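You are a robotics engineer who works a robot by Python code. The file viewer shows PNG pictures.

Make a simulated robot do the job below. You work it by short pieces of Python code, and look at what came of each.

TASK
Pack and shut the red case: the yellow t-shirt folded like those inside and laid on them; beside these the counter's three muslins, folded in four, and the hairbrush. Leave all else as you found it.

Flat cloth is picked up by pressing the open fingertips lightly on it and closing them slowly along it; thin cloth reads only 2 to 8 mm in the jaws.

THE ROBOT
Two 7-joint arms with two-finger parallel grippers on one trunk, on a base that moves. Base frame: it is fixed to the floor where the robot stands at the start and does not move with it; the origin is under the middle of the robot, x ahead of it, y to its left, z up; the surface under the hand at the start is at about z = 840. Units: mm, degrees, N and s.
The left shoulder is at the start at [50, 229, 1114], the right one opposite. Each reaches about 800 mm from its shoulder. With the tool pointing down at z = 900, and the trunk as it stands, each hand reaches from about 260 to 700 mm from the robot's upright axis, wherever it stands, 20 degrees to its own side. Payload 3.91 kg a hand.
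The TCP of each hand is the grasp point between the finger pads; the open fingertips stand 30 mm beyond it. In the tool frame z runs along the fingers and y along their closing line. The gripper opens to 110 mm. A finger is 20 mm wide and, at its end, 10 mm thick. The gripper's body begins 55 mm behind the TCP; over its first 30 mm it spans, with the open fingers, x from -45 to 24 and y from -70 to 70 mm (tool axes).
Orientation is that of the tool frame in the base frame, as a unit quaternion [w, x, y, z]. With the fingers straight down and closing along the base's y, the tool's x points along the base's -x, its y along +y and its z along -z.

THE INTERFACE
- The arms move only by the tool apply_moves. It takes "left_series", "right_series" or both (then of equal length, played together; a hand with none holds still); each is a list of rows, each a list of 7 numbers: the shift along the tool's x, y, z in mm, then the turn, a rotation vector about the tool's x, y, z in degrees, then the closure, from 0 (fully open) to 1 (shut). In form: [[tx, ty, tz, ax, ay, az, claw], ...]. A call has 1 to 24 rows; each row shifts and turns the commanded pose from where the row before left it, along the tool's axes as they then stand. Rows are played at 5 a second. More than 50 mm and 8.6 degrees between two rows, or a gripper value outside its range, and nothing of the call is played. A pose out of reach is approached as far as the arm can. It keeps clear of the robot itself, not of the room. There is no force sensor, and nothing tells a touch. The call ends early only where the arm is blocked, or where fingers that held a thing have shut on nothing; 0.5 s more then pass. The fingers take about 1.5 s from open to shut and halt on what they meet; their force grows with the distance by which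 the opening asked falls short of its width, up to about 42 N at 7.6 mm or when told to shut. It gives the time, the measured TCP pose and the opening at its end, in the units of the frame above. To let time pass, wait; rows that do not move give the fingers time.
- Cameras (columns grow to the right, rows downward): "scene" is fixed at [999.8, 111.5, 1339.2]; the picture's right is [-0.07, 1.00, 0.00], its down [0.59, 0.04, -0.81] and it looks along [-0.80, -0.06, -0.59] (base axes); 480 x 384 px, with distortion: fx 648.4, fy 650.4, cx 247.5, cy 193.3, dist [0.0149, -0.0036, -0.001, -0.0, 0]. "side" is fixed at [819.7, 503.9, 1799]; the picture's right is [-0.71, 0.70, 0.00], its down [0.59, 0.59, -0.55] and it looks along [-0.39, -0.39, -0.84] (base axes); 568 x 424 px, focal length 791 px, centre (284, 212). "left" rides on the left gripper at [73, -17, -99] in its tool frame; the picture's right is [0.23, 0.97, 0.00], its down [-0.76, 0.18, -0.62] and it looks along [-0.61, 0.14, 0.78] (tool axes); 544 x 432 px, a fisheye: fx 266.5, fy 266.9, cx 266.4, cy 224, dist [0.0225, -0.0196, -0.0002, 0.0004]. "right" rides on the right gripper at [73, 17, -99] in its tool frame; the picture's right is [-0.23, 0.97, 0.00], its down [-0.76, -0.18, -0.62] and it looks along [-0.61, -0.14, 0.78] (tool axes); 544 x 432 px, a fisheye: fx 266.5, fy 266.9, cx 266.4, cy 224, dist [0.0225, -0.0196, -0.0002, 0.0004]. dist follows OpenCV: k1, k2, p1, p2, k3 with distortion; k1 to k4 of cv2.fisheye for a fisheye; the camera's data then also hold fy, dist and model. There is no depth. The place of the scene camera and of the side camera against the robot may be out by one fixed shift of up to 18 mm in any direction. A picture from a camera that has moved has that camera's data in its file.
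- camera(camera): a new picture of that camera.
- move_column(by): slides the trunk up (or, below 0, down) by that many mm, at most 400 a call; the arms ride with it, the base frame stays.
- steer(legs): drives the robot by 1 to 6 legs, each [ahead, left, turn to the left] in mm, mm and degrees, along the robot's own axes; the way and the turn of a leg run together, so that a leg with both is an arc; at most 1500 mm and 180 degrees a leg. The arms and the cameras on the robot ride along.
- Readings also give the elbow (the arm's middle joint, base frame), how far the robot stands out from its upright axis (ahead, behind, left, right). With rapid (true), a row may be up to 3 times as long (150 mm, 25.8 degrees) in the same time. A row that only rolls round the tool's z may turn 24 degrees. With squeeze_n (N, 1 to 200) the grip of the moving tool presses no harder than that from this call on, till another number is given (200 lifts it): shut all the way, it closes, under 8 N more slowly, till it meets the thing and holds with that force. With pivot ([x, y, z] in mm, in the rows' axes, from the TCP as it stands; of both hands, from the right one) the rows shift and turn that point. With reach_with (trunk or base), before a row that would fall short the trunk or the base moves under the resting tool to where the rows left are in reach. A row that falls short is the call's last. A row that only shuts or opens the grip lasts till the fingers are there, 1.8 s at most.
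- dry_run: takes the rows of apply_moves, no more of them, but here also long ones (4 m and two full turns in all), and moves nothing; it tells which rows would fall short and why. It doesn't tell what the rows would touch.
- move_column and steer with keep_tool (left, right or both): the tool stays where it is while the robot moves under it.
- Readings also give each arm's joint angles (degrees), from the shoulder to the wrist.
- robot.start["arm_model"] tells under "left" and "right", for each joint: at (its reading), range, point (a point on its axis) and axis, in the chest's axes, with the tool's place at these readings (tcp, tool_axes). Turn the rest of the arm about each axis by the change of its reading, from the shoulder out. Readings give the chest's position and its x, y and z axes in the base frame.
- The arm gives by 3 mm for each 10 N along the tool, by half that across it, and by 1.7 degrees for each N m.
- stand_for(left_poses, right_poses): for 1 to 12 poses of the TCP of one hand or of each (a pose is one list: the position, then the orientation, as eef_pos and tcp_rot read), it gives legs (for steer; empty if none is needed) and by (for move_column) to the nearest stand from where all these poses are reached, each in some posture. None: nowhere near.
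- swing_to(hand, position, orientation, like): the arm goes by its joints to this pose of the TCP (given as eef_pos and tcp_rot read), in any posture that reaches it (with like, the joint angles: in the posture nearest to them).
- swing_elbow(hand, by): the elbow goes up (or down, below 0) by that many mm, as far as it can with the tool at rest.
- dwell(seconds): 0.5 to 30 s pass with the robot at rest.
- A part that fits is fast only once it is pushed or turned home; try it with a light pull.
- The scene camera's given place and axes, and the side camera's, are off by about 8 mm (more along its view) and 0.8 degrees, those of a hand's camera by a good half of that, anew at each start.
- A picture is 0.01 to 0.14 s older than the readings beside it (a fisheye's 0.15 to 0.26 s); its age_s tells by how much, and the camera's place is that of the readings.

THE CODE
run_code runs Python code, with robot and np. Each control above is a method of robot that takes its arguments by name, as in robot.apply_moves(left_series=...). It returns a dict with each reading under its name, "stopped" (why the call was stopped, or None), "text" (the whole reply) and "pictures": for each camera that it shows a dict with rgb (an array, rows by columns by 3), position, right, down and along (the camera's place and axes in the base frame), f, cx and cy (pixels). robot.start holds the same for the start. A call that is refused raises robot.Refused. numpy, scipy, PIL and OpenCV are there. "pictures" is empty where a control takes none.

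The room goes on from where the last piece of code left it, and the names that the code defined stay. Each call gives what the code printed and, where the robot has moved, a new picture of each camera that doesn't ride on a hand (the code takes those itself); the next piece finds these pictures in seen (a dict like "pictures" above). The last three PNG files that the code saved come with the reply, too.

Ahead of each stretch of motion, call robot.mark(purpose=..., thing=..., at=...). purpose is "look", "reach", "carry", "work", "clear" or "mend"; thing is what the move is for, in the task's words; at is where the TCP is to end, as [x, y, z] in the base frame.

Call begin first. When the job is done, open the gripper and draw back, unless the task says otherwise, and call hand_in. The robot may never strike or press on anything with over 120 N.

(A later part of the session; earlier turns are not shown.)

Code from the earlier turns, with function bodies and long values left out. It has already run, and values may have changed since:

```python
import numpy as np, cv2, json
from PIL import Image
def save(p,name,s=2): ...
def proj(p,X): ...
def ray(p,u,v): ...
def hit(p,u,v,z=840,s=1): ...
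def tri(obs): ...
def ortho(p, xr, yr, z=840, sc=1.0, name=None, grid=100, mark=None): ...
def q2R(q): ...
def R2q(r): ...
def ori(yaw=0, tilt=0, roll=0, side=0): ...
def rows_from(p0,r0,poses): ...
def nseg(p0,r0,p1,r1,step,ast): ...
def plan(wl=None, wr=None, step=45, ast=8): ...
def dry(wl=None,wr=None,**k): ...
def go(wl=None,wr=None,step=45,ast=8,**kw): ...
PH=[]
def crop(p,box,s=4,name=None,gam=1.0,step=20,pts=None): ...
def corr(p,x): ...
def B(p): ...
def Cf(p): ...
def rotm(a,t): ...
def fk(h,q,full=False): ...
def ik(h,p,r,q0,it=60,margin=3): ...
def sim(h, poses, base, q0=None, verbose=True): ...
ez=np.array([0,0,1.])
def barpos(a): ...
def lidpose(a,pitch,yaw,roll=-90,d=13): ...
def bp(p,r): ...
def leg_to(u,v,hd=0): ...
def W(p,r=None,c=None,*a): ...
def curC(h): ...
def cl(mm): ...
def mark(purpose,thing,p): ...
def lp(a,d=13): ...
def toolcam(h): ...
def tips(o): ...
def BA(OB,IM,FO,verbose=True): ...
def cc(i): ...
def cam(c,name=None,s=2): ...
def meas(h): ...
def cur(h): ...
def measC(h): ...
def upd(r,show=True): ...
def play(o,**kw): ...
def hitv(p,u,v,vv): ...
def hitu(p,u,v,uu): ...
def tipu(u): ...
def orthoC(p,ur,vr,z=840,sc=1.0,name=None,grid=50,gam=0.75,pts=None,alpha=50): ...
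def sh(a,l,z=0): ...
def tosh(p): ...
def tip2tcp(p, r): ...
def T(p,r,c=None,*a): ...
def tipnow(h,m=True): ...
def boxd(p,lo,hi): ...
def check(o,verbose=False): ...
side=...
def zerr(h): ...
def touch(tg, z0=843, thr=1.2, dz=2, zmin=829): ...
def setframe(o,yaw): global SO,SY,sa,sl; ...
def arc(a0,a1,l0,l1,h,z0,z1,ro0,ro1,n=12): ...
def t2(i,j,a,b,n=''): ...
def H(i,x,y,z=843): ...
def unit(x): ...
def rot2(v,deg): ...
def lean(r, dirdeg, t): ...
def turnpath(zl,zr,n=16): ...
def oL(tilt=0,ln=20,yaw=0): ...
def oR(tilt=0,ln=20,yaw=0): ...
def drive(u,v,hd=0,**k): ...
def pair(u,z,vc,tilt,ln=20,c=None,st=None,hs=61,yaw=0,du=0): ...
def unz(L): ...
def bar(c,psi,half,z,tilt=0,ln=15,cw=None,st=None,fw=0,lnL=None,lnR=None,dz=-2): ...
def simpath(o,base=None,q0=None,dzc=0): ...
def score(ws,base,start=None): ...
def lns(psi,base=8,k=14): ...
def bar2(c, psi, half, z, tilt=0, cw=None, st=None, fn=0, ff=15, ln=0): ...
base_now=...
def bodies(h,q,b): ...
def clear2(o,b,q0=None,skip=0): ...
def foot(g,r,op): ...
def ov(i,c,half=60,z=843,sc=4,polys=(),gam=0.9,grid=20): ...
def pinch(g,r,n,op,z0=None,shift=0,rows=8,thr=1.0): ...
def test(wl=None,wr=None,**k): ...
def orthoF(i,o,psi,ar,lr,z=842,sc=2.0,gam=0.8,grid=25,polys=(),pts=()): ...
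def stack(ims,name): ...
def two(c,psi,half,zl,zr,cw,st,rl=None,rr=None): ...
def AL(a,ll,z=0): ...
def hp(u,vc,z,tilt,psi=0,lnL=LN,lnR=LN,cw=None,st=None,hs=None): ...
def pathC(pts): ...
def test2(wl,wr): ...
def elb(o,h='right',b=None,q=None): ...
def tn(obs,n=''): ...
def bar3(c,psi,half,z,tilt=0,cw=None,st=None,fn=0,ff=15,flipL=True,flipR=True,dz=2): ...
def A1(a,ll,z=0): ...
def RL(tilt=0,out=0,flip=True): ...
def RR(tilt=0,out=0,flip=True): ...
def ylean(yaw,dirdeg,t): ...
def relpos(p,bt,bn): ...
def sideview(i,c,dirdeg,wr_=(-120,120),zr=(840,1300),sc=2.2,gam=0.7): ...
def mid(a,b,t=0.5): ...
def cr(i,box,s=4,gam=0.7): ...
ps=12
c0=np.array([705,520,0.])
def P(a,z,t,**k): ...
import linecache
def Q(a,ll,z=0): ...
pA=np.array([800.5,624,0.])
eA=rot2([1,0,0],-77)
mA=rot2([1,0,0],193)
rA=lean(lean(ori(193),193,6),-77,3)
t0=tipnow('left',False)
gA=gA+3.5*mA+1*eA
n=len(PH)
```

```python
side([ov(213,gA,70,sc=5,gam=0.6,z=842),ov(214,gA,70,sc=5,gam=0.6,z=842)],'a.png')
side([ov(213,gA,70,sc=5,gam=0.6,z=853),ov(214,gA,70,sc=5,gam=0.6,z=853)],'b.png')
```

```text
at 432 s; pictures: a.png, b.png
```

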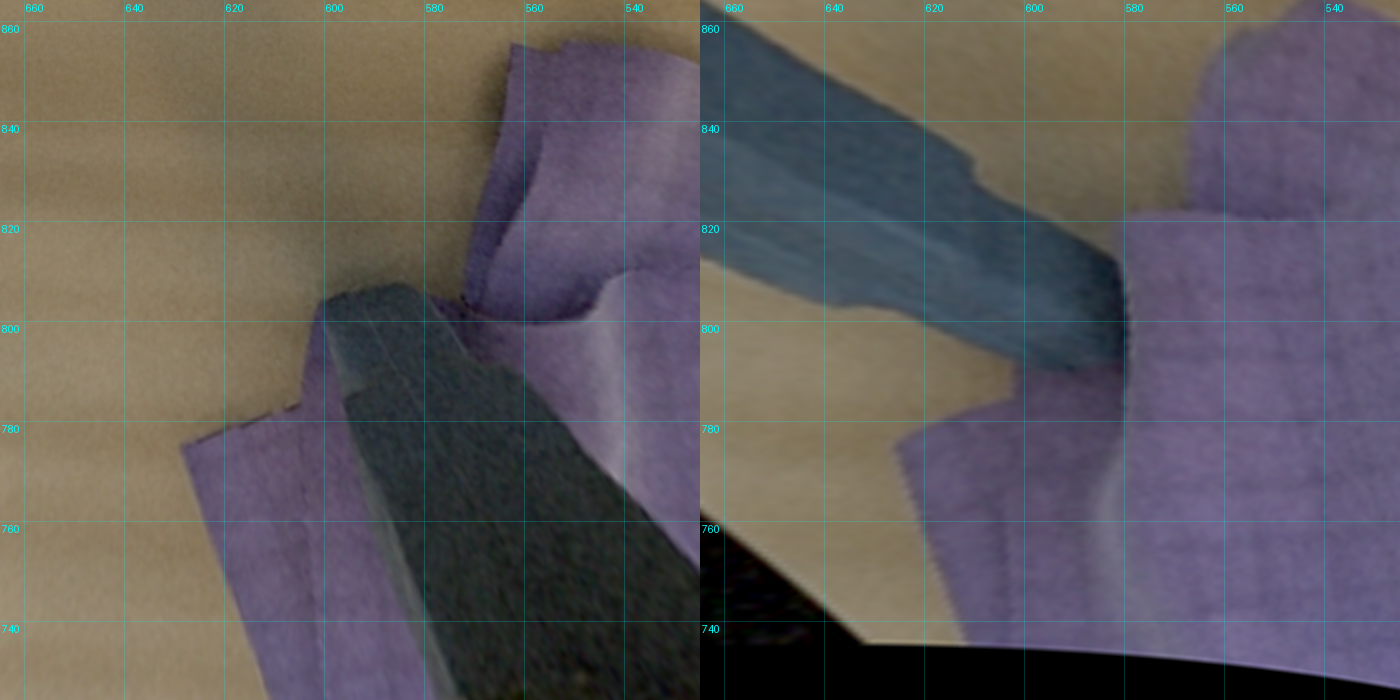

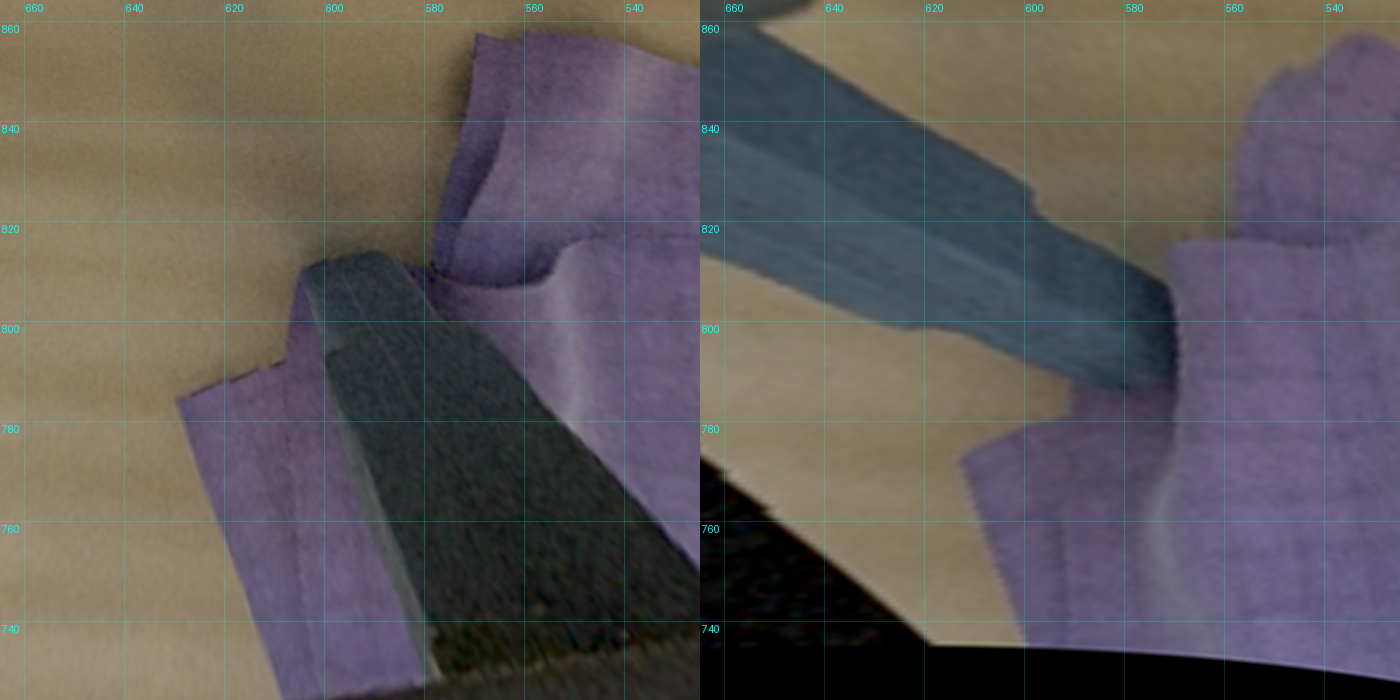

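```python
rA=ori(186); gA=np.array([799,565,0.])
t0=tipnow('left',False)
mark('mend','purple muslin',gA+875*ez)
go([T(np.r_[t0[0],t0[1]+1,866],None if False else lean(ori(191),193,4),1.0,14),T(gA+870*ez,rA,cl(46),-4)],None)
cam('left');cam('right'); n=len(PH)
side([ov(n-2,gA,70,sc=5,polys=foot(gA,rA,46),gam=0.6,z=848),ov(n-1,gA,70,sc=5,polys=foot(gA,rA,46),gam=0.6,z=848)],'a.png')
side([cr(n-2,(170,90,400,280),3,0.55),cr(n-1,(300,0,530,190),3,0.55)],'c.png')
```

```text
t 434.0 stop None | L [798.9 564.5 899.8] 45.8 | R [796.  402.3 925.9] 31.5 | base [ 268.5  512.4 1115.5    0. ]
  left err [-0.1 -0.5 -0.2] 0.3 joints [95.5, 13.6, -104.0, 71.7, -80.7, 79.9, 62.5] elbow [ 619.  799. 1140.]
pic 215 left [871. 589. 998.]
pic 216 right [ 724.  416. 1026.]
at 434 s; pictures: scene, side, a.png, c.png
```

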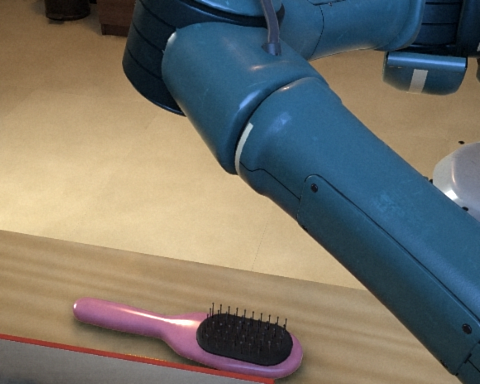

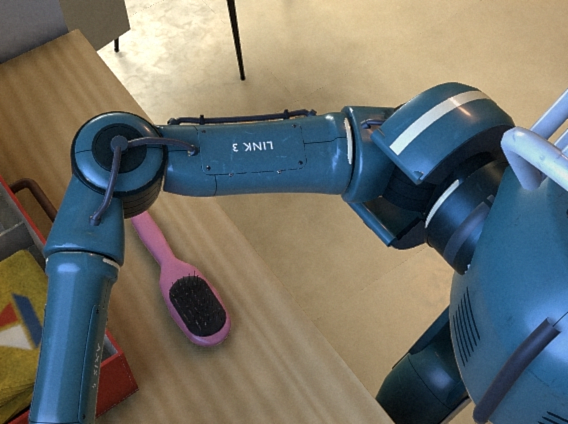

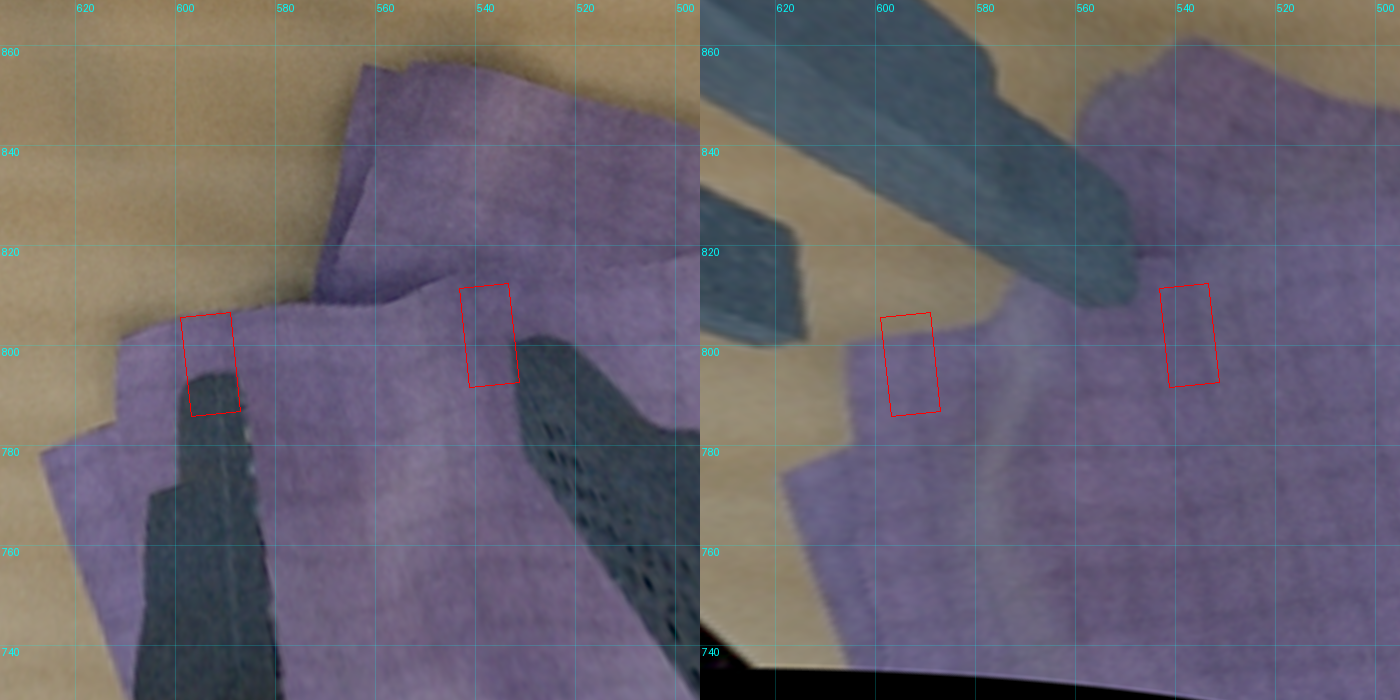

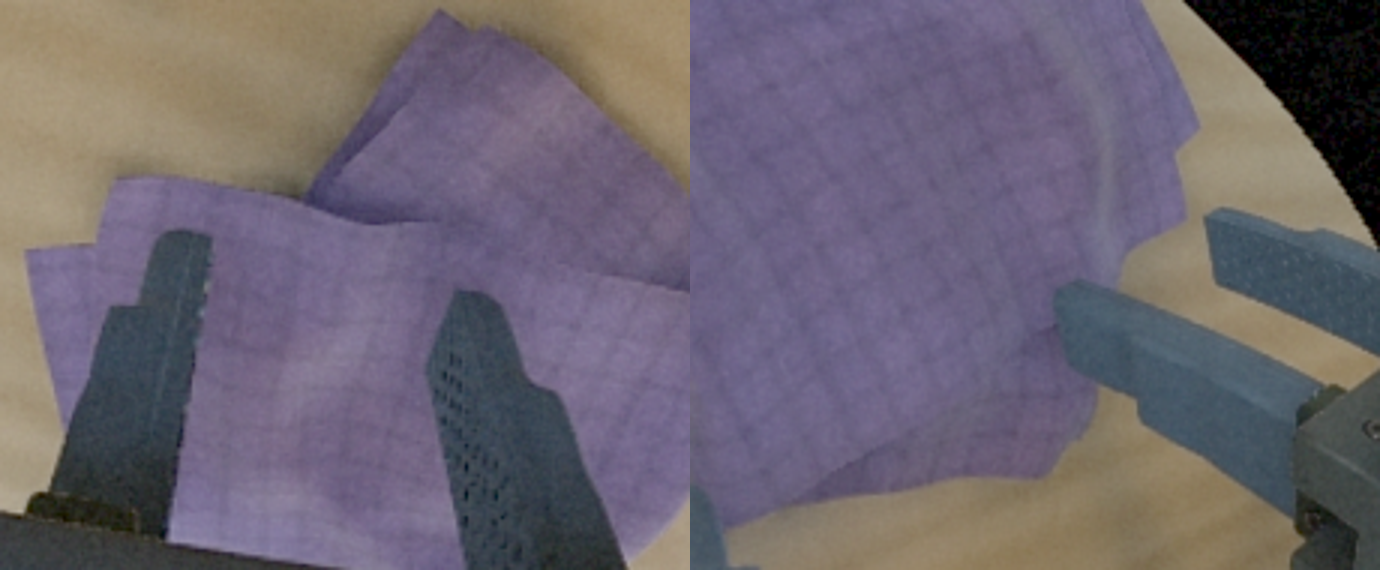

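```python
pA=np.array([798,612,0.]); eA=rot2([1,0,0],-80); mA=rot2([1,0,0],190)
rA=lean(lean(ori(190),190,6),-80,6); s6=np.sin(np.radians(6))
F0=pA+14*eA+11.5*mA; F1=F0+24*eA
mark('mend','purple muslin',F1+871*ez)
go([T(F0+29*eA+853*ez,rA,cl(58),12)],None)
z=touch({'left':(F0+29*eA,rA,cl(58))},z0=838.8+29*s6,thr=1.0)['left']-29*s6
go([T(F1+17*eA+(z+17*s6)*ez,rA,cl(34),-5)],None)
cam('left');cam('right'); n=len(PH)
side([cr(n-2,(170,90,400,280),3,0.55),cr(n-1,(300,0,530,190),3,0.55)],'c.png')
```

```text
t 434.8 stop None | L [795.9 570.7 884.5] 57.9 | R [795.9 402.3 926. ] 31.5 | base [ 268.5  512.4 1115.5    0. ]
  left err [-0.8 -0.6 -0.3] 0.4 joints [91.8, 17.1, -101.4, 70.7, -76.5, 77.6, 60.7] elbow [ 617.  818. 1121.]
left cmd 841.8313254347619 give 0.7 tip [793.8 567.4 842.3] | 
left cmd 839.8313254347619 give 2.6 tip [793.8 567.4 842.2] | 
t 437.1 stop None | L [799.5 559.1 872.6] 33.1 | R [795.7 402.2 926.1] 31.5 | base [ 268.5  512.4 1115.5    0. ]
  left err [ 0.8 -0.3  2.3] 0.2 joints [90.4, 14.3, -101.6, 67.3, -76.9, 77.2, 60.2] elbow [ 620.  803. 1113.]
pic 217 left [877. 599. 961.]
pic 218 right [ 723.  416. 1026.]
at 437 s; pictures: scene, side, c.png
```

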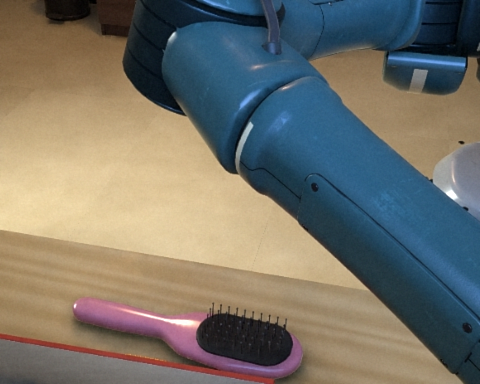

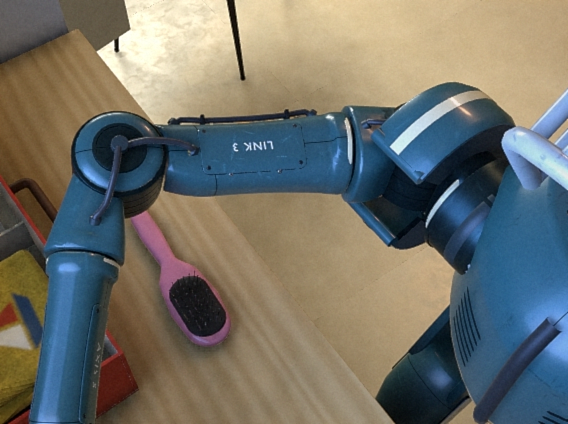

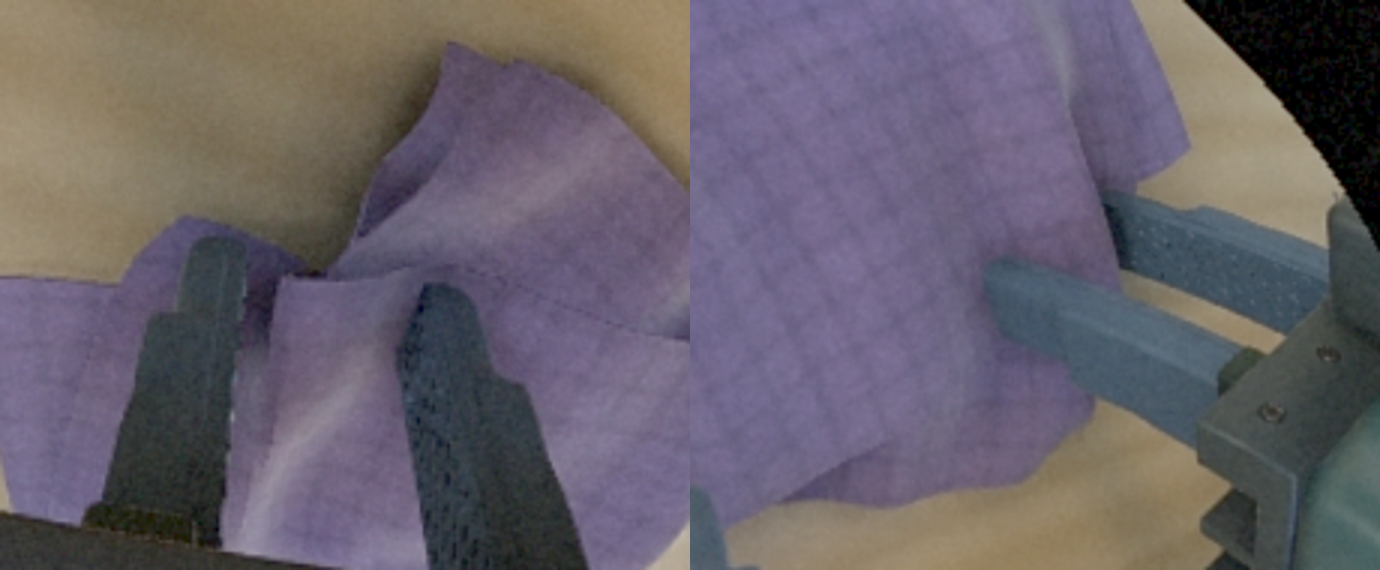

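```python
print(tn([(217,263.3,183.3),(218,443,94)],'crest'))
side([cr(217,(220,140,340,240),6,0.5),cr(218,(390,30,510,130),6,0.5)],'c.png')
```

```text
crest [808.7 568.9 854.6] [1.5 1.5]
[808.69677155 568.88166755 854.6       ]
at 437 s; pictures: c.png
```

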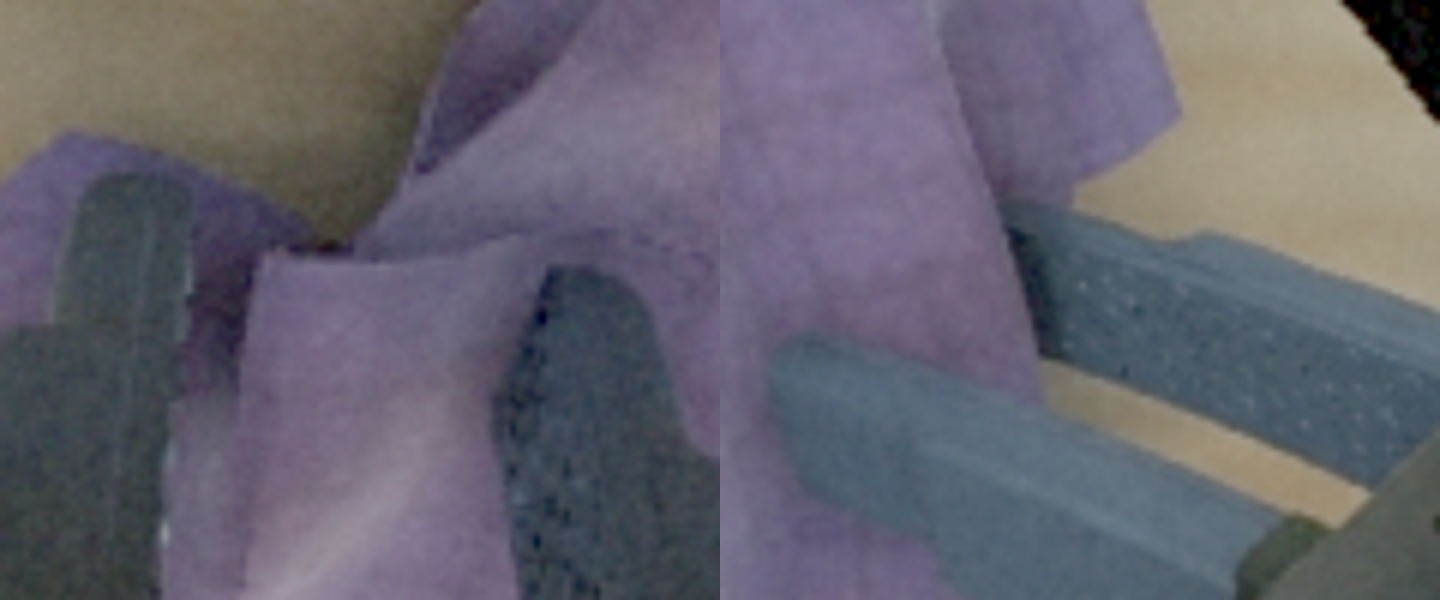

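```python
go([T(F1+3*eA+(z+0.8)*ez,rA,1.0,-7)],None)
cam('left');cam('right'); n=len(PH)
side([cr(n-2,(170,90,400,280),3,0.55),cr(n-1,(300,0,530,190),3,0.55)],'c.png')
ov(n-1,Q(90,-90),70,sc=5,gam=0.6,z=845).save('a.png')
```

```text
t 439.0 stop None | L [796.2 572.2 871.4] 3.6 | R [795.7 402.1 926.1] 31.5 | base [ 268.5  512.4 1115.5    0. ]
  left err [-0.2 -1.1  2. ] 0.6 joints [90.4, 17.2, -101.7, 70.3, -77.3, 76.4, 60.2] elbow [ 617.  818. 1114.]
pic 219 left [874. 613. 960.]
pic 220 right [ 723.  416. 1026.]
at 439 s; pictures: scene, side, c.png, a.png
```

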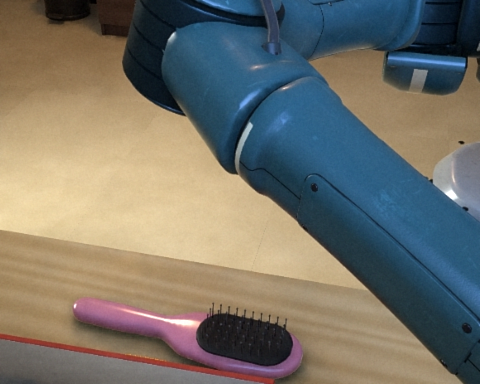

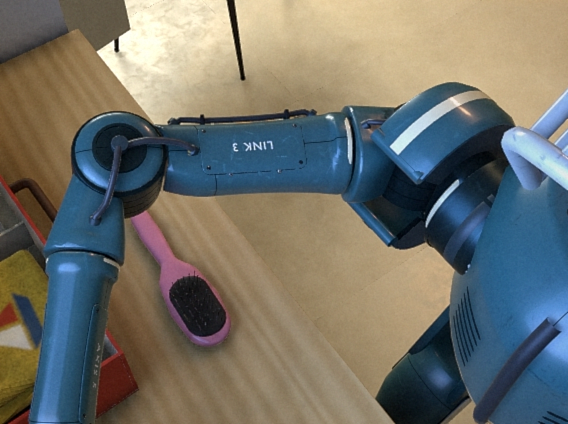

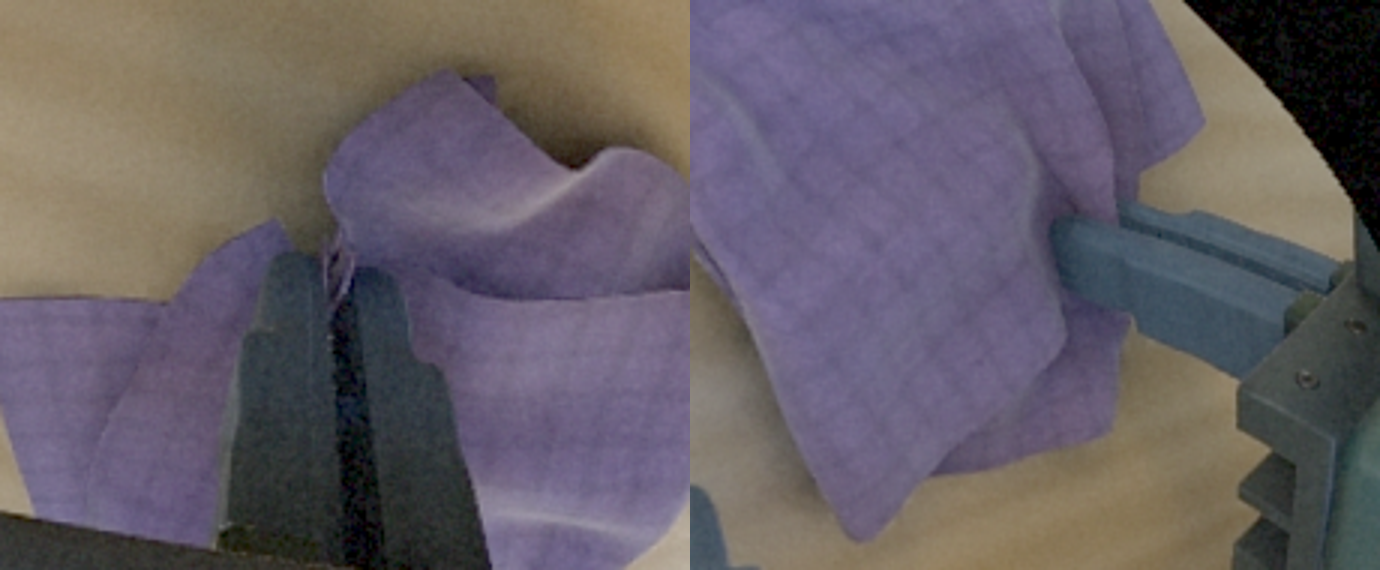

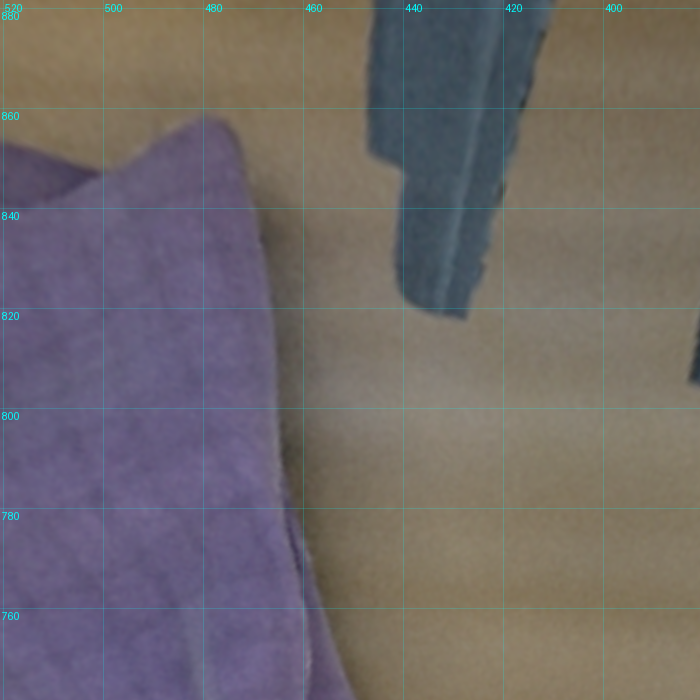

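```python
stack([side([Image.fromarray(PH[i]['rgb']) for i in (157,158,159)],'t1.png') or Image.open('t1.png'), side([Image.fromarray(PH[i]['rgb']) for i in (160,161,162)],'t2.png') or Image.open('t2.png')],'a.png')
side([Image.fromarray(PH[219]['rgb']).resize((816,648)),Image.fromarray(PH[220]['rgb']).resize((816,648))],'c.png')
```

```text
at 439 s; pictures: t2.png, a.png, c.png
```

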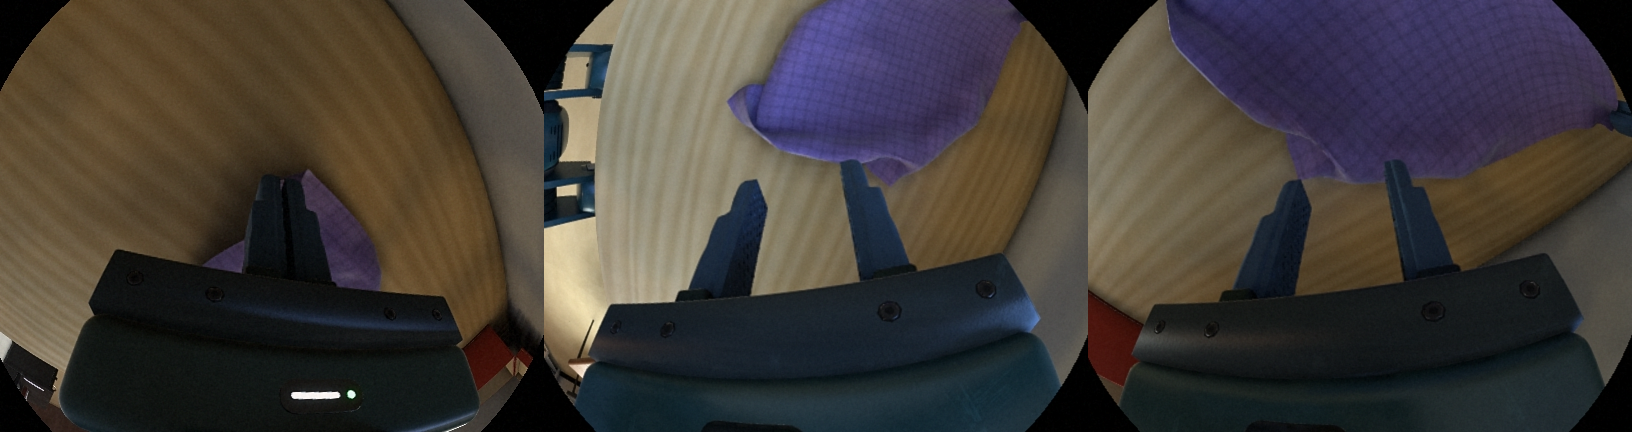

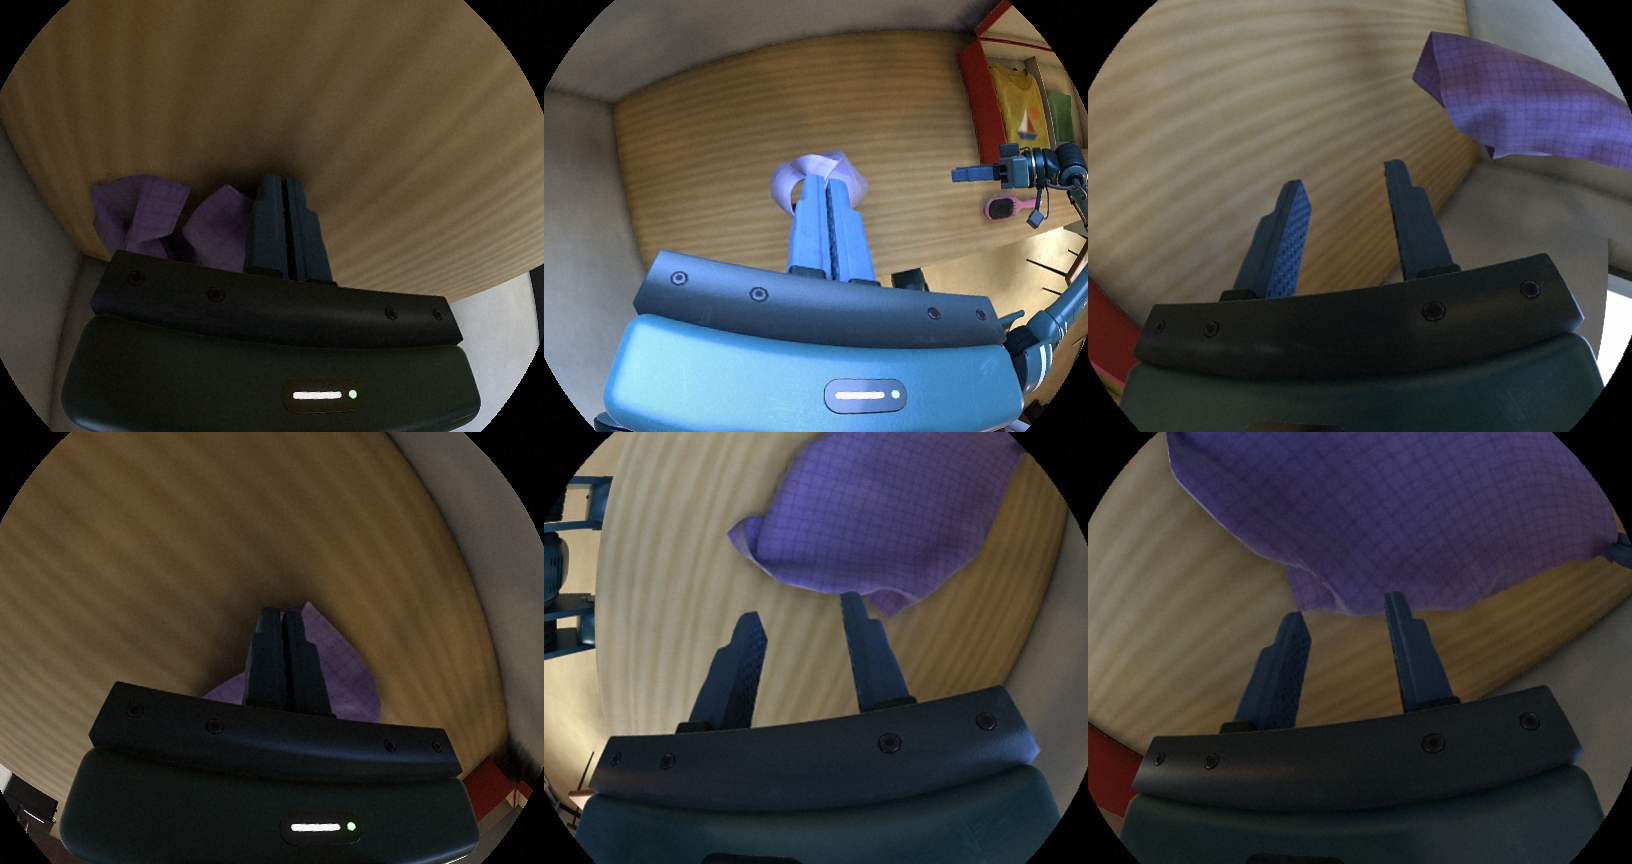

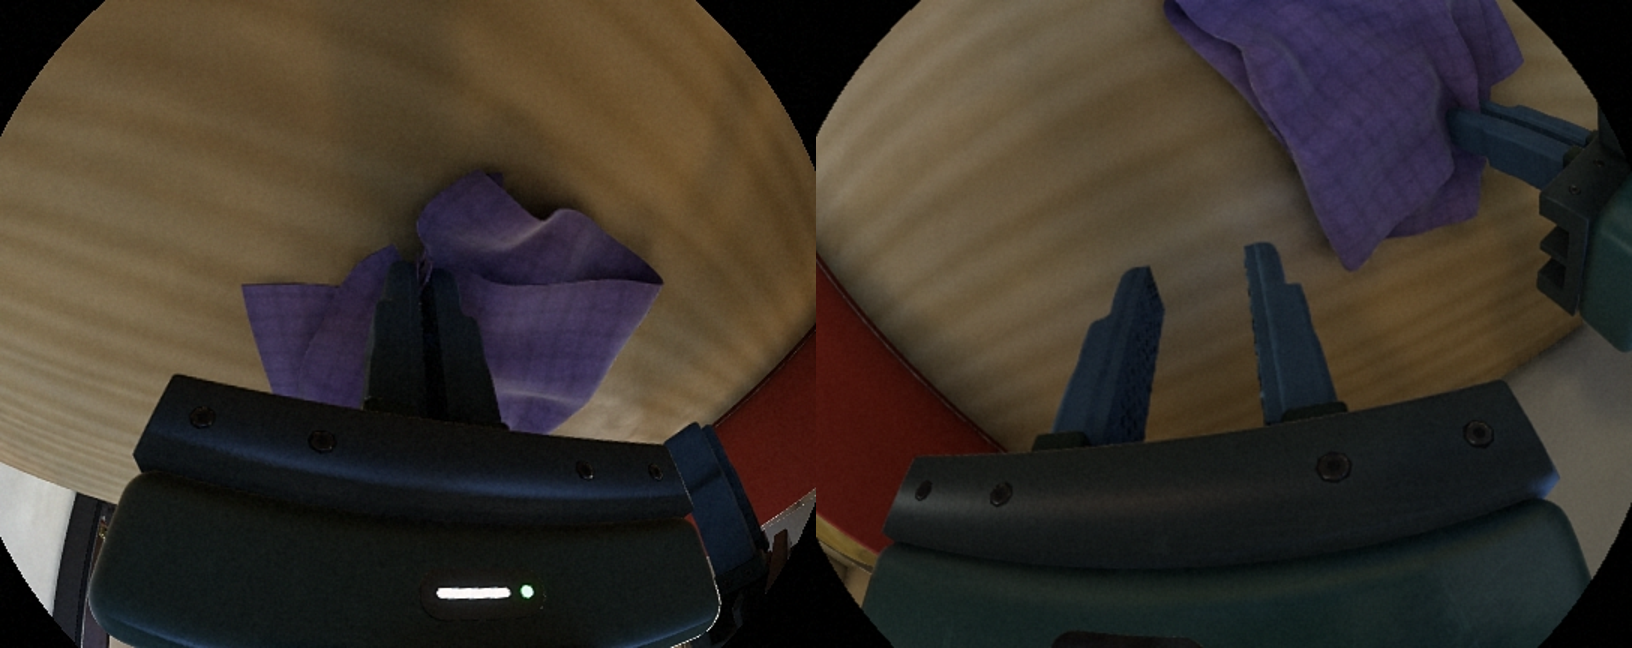

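```python
pD=np.array([775,628.5,0.]); eD=rot2([1,0,0],200); nD=rot2([1,0,0],290); gD=pD+13*eD+30*nD; rD=ori(200)
rS=lean(ori(192),-80,10)
wl=[T([790,560,866],lean(ori(190),-80,8),1.0,15),T([778,512,866],rS,1.0,20),T([778,510,866],rS,cl(22),-3),T([776,518,900],rS,cl(30),25),T(gD+885*ez,rD,cl(40))]
wr=[T([775,365,915],lean(ori(-25),79,14),cl(32)),T([730,335,950],lean(ori(-45),79,14),cl(34)),T([710,330,960],lean(ori(-55),79,14),cl(36)),T([690,330,970],lean(ori(-65),79,14),cl(38)),T([660,345,975],lean(ori(-85),85,18),cl(40))]
ok=test2(wl,wr); cc_=clear2(plan(wl,wr),base_now())
if ok and cc_['apart']>=12:
    mark('mend','purple muslin',gD+915*ez)
    go(wl,wr)
    cam('left');cam('right'); n=len(PH)
    side([ov(n-2,gD,90,sc=4,polys=foot(gD,rD,40),gam=0.6,z=842),ov(n-1,gD-np.array([0,50,0]),120,sc=3,polys=foot(gD,rD,40),gam=0.6,z=842)],'a.png')
```

```text
{'left': {'ik': np.float64(0.3), 'm': [71, 38, 42, 59, 82, 35, 91]}, 'right': {'ik': np.float64(0.2), 'front': 65, 'm': [47, 55, 32, 24, 92, 42, 57]}, 'apart': 61}
14 rows: every row is in reach
t 442.3 stop None | L [772.6 596.  915.2] 39.9 | R [ 659.1  335.8 1007.2] 40.6 | base [ 268.5  512.4 1116.5    0. ]
  left err [-0.5  0.2  0.2] 0.3 joints [98.1, 21.9, -103.8, 83.7, -81.2, 80.0, 79.8] elbow [ 607.  843. 1153.]
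  right err [-0.1  0.   0.1] 0.3 joints [122.5, 57.4, -114.5, 118.9, -64.8, 69.2, -39.7] elbow [ 475.   36. 1207.]
pic 221 left [ 836.  637. 1014.]
pic 222 right [ 666.  376. 1124.]
at 442 s; pictures: scene, side, a.png
```

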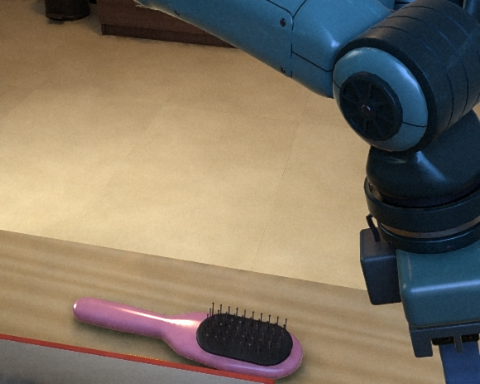

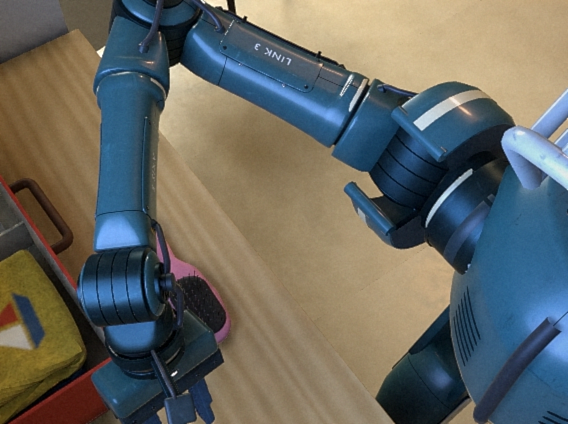

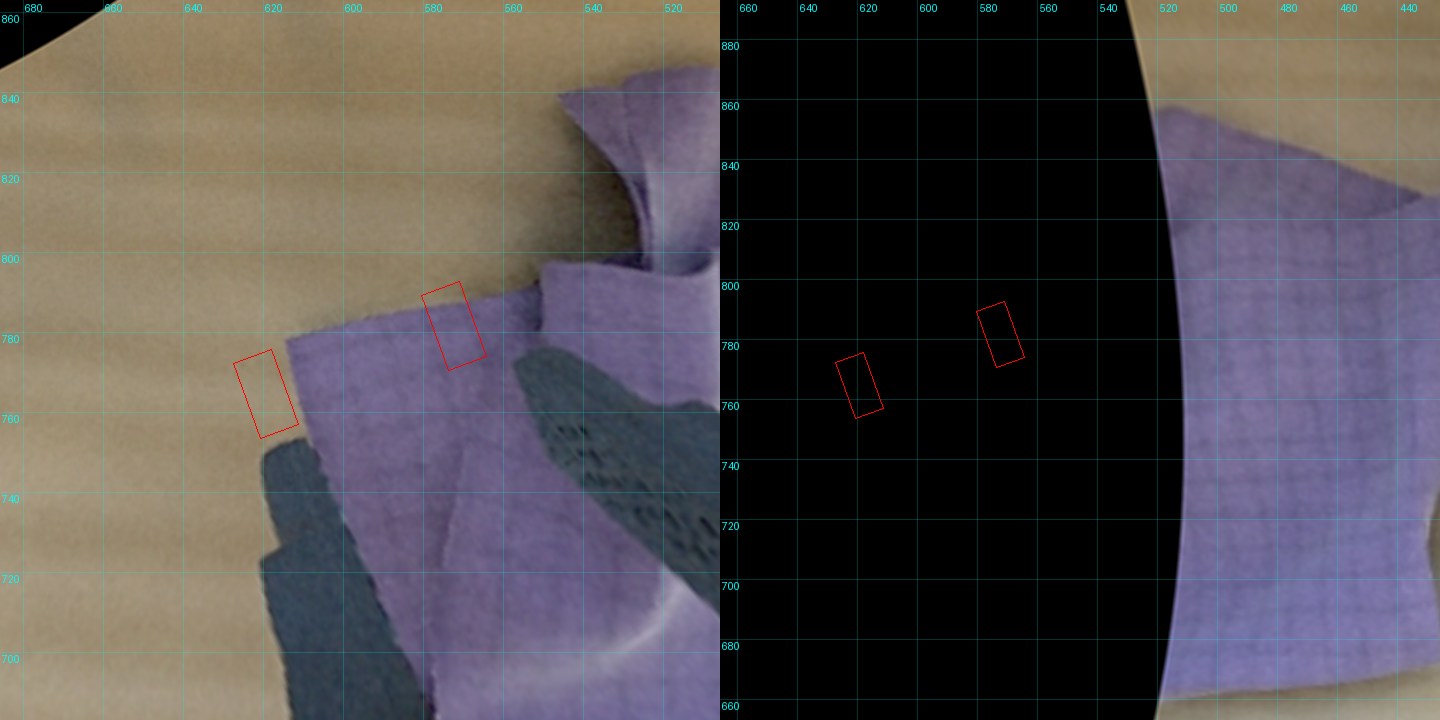

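```python
pD=np.array([778,614,0.]); eD=rot2([1,0,0],193); nD=rot2([1,0,0],283); gD=pD+11*eD+(10.5+17)*nD; rD=ori(193)
side([cr(221,(170,60,420,290),4,0.55)],'b.png')
go([T(gD+856*ez,rD,cl(34),15)],None)
cam('left'); n=len(PH)
side([ov(221,gD,60,sc=6,polys=foot(gD,rD,34),gam=0.6,z=842),ov(n-1,gD,60,sc=6,polys=foot(gD,rD,34),gam=0.6,z=842)],'a.png')
```

```text
t 443.5 stop None | L [773.2 584.3 885.3] 32.9 | R [ 658.9  336.  1007.4] 40.6 | base [ 268.5  512.4 1116.5    0. ]
  left err [-0.2 -0.4 -0.7] 0.3 joints [94.8, 19.6, -104.7, 81.7, -83.3, 77.7, 73.6] elbow [ 612.  832. 1137.]
pic 223 left [842. 618. 984.]
at 444 s; pictures: scene, side, b.png, a.png
```

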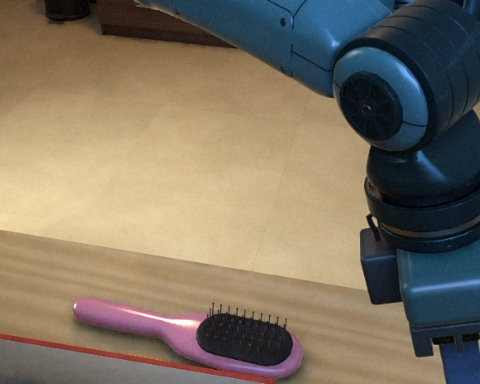

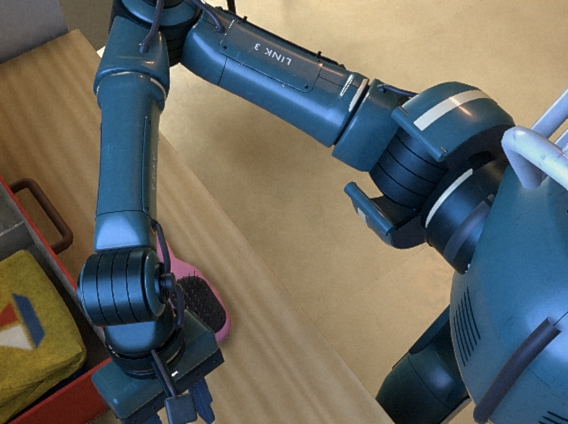

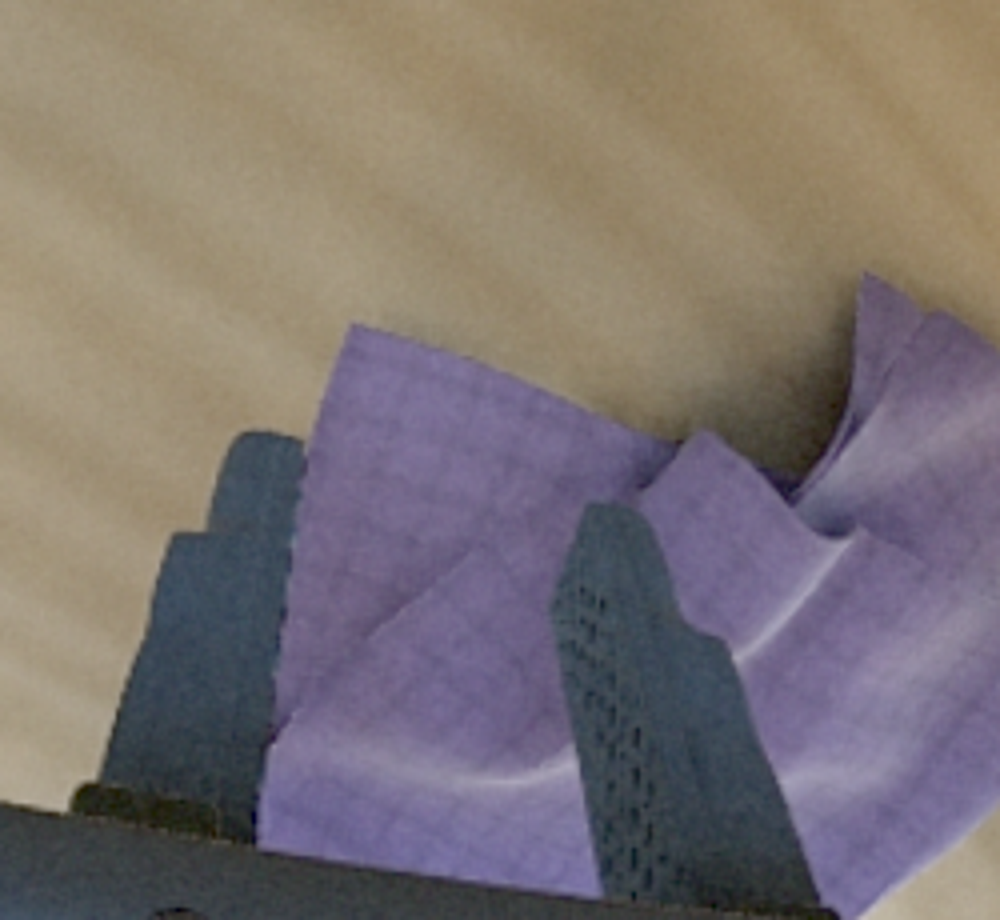

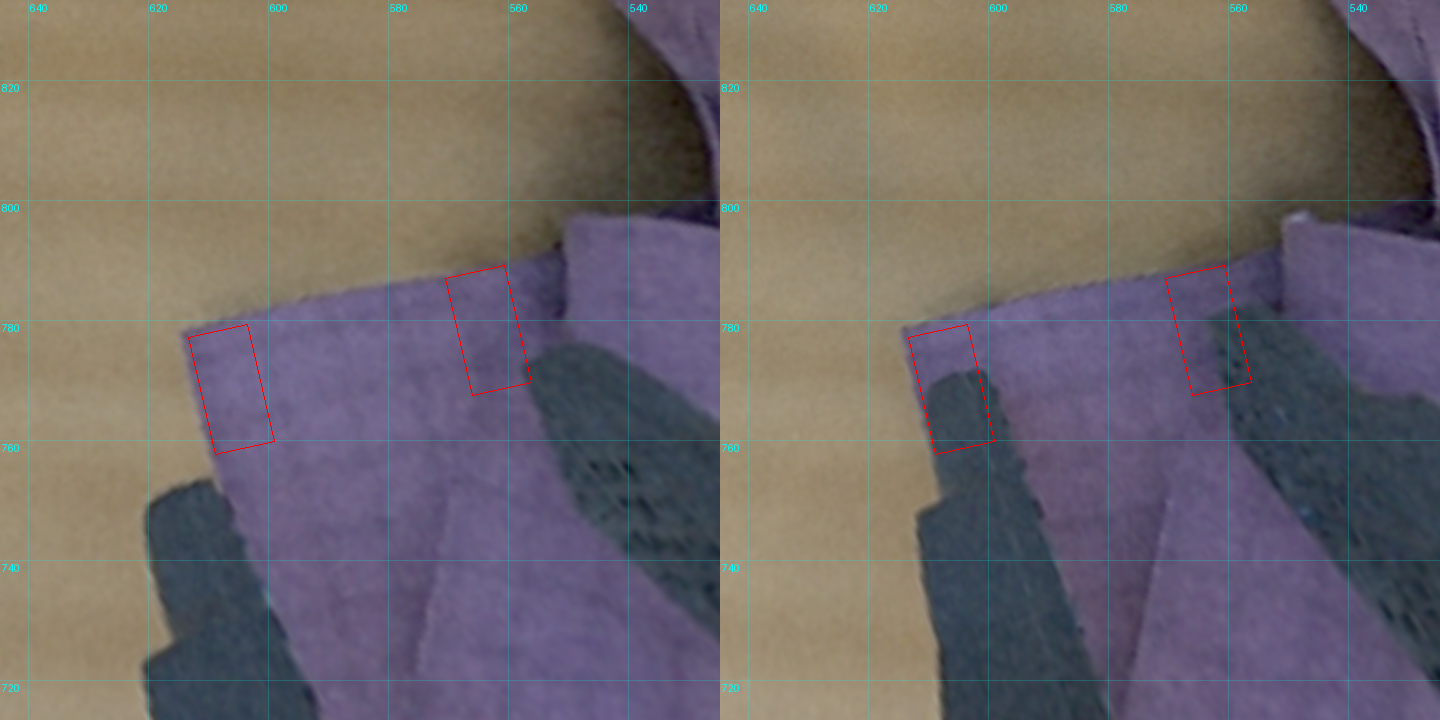

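```python
gD=gD+np.array([2,0.8,0])
z=pinch({'left':gD},{'left':rD},{'left':nD},{'left':33},z0={'left':838},rows=7,thr=1.0,shift=-3)
cam('left'); n=len(PH)
cr(n-1,(170,60,420,290),4,0.55).save('c.png')
```

```text
left cmd 838 give 2.7 tip [775.3 584.9 839.9] | 
t 447.3 stop None | L [775.1 586.8 870.1] 0.0 | R [ 658.6  335.6 1007.3] 40.6 | base [ 268.5  512.4 1116.5    0. ]
  left err [ 0.3 -1.6  2.1] 0.5 joints [93.3, 19.7, -105.4, 81.3, -84.8, 76.0, 73.6] elbow [ 613.  832. 1129.]
pic 224 left [842. 621. 969.]
at 447 s; pictures: scene, side, c.png
```

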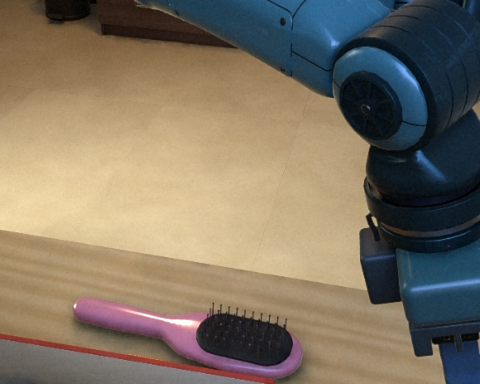

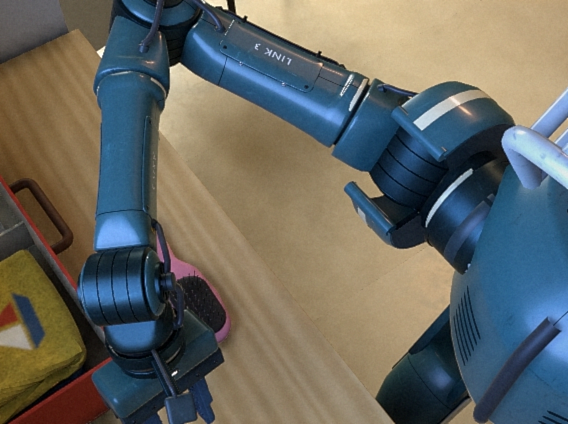

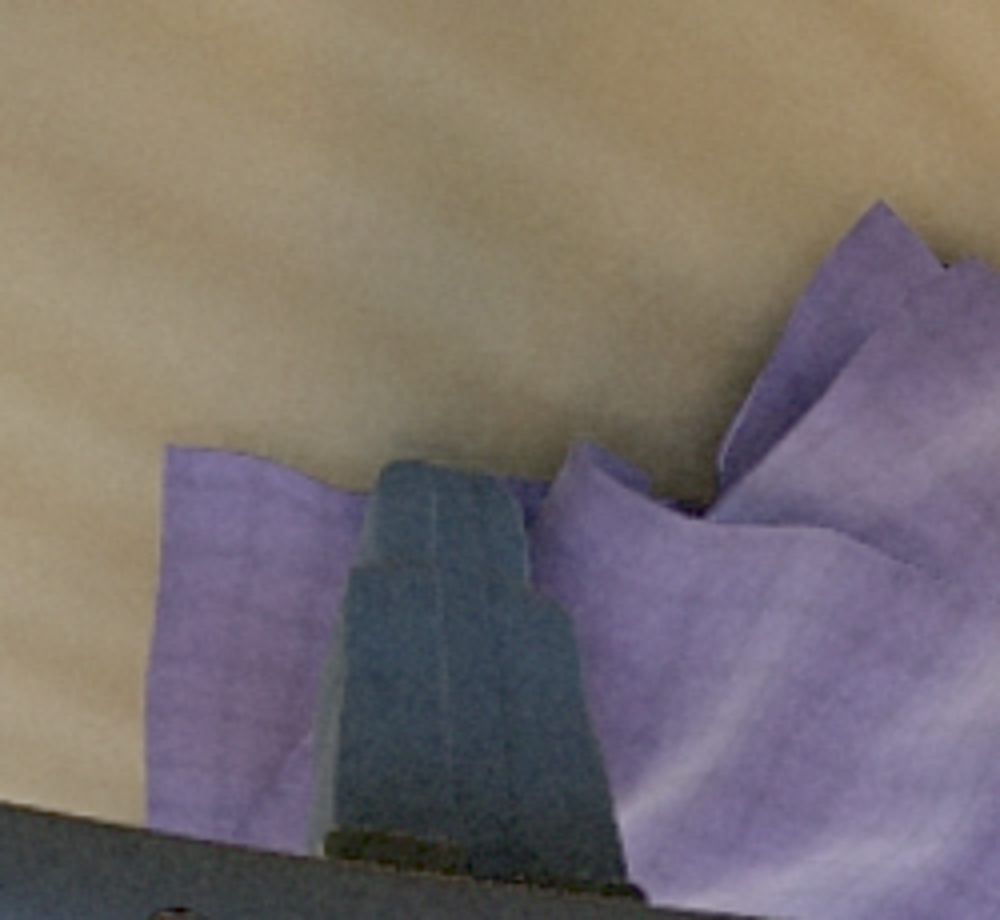

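```python
t0=tipnow('left',False)
wl=[T(np.r_[t0[0],t0[1]+2,862],rD,1.0,14),T([768,650,890],lean(ori(198),-80,14),cl(44))]
wr=[T([680,375,960],lean(ori(-70),85,16),cl(40)),T([785,490,905],lean(ori(5),90,10),cl(40))]
ok=test2(wl,wr); cc_=clear2(plan(wl,wr),base_now())
if ok and cc_['apart']>=12:
    mark('mend','purple muslin',[785,490,935])
    go(wl,wr)
    cam('left');cam('right'); n=len(PH)
    side([ov(n-2,(780,560),90,sc=4,gam=0.6,z=843),ov(n-1,(780,560),90,sc=4,gam=0.6,z=843)],'a.png')
    side([Image.fromarray(PH[n-2]['rgb']).resize((816,648)),Image.fromarray(PH[n-1]['rgb']).resize((816,648))],'c.png')
```

```text
{'left': {'ik': np.float64(0.2), 'm': [73, 44, 41, 49, 79, 36, 98]}, 'right': {'ik': np.float64(0.0), 'm': [49, 40, 33, 26, 92, 43, 44]}, 'apart': 52}
12 rows: every row is in reach
t 450.2 stop None | L [766.8 656.6 921.6] 43.6 | R [784.  484.9 936.4] 40.6 | base [ 268.5  512.5 1117.6    0. ]
  left err [ 0.  -0.5 -0.2] 0.3 joints [96.3, 39.7, -100.8, 93.9, -79.2, 70.4, 69.6] elbow [ 564.  928. 1141.]
  right err [-1.   0.1 -0. ] 0.3 joints [101.2, 18.0, -105.9, 78.8, -71.6, 71.9, -128.2] elbow [ 613.  211. 1171.]
pic 225 left [ 828.  718. 1011.]
pic 226 right [ 710.  478. 1036.]
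at 450 s; pictures: scene, side, a.png, c.png
```

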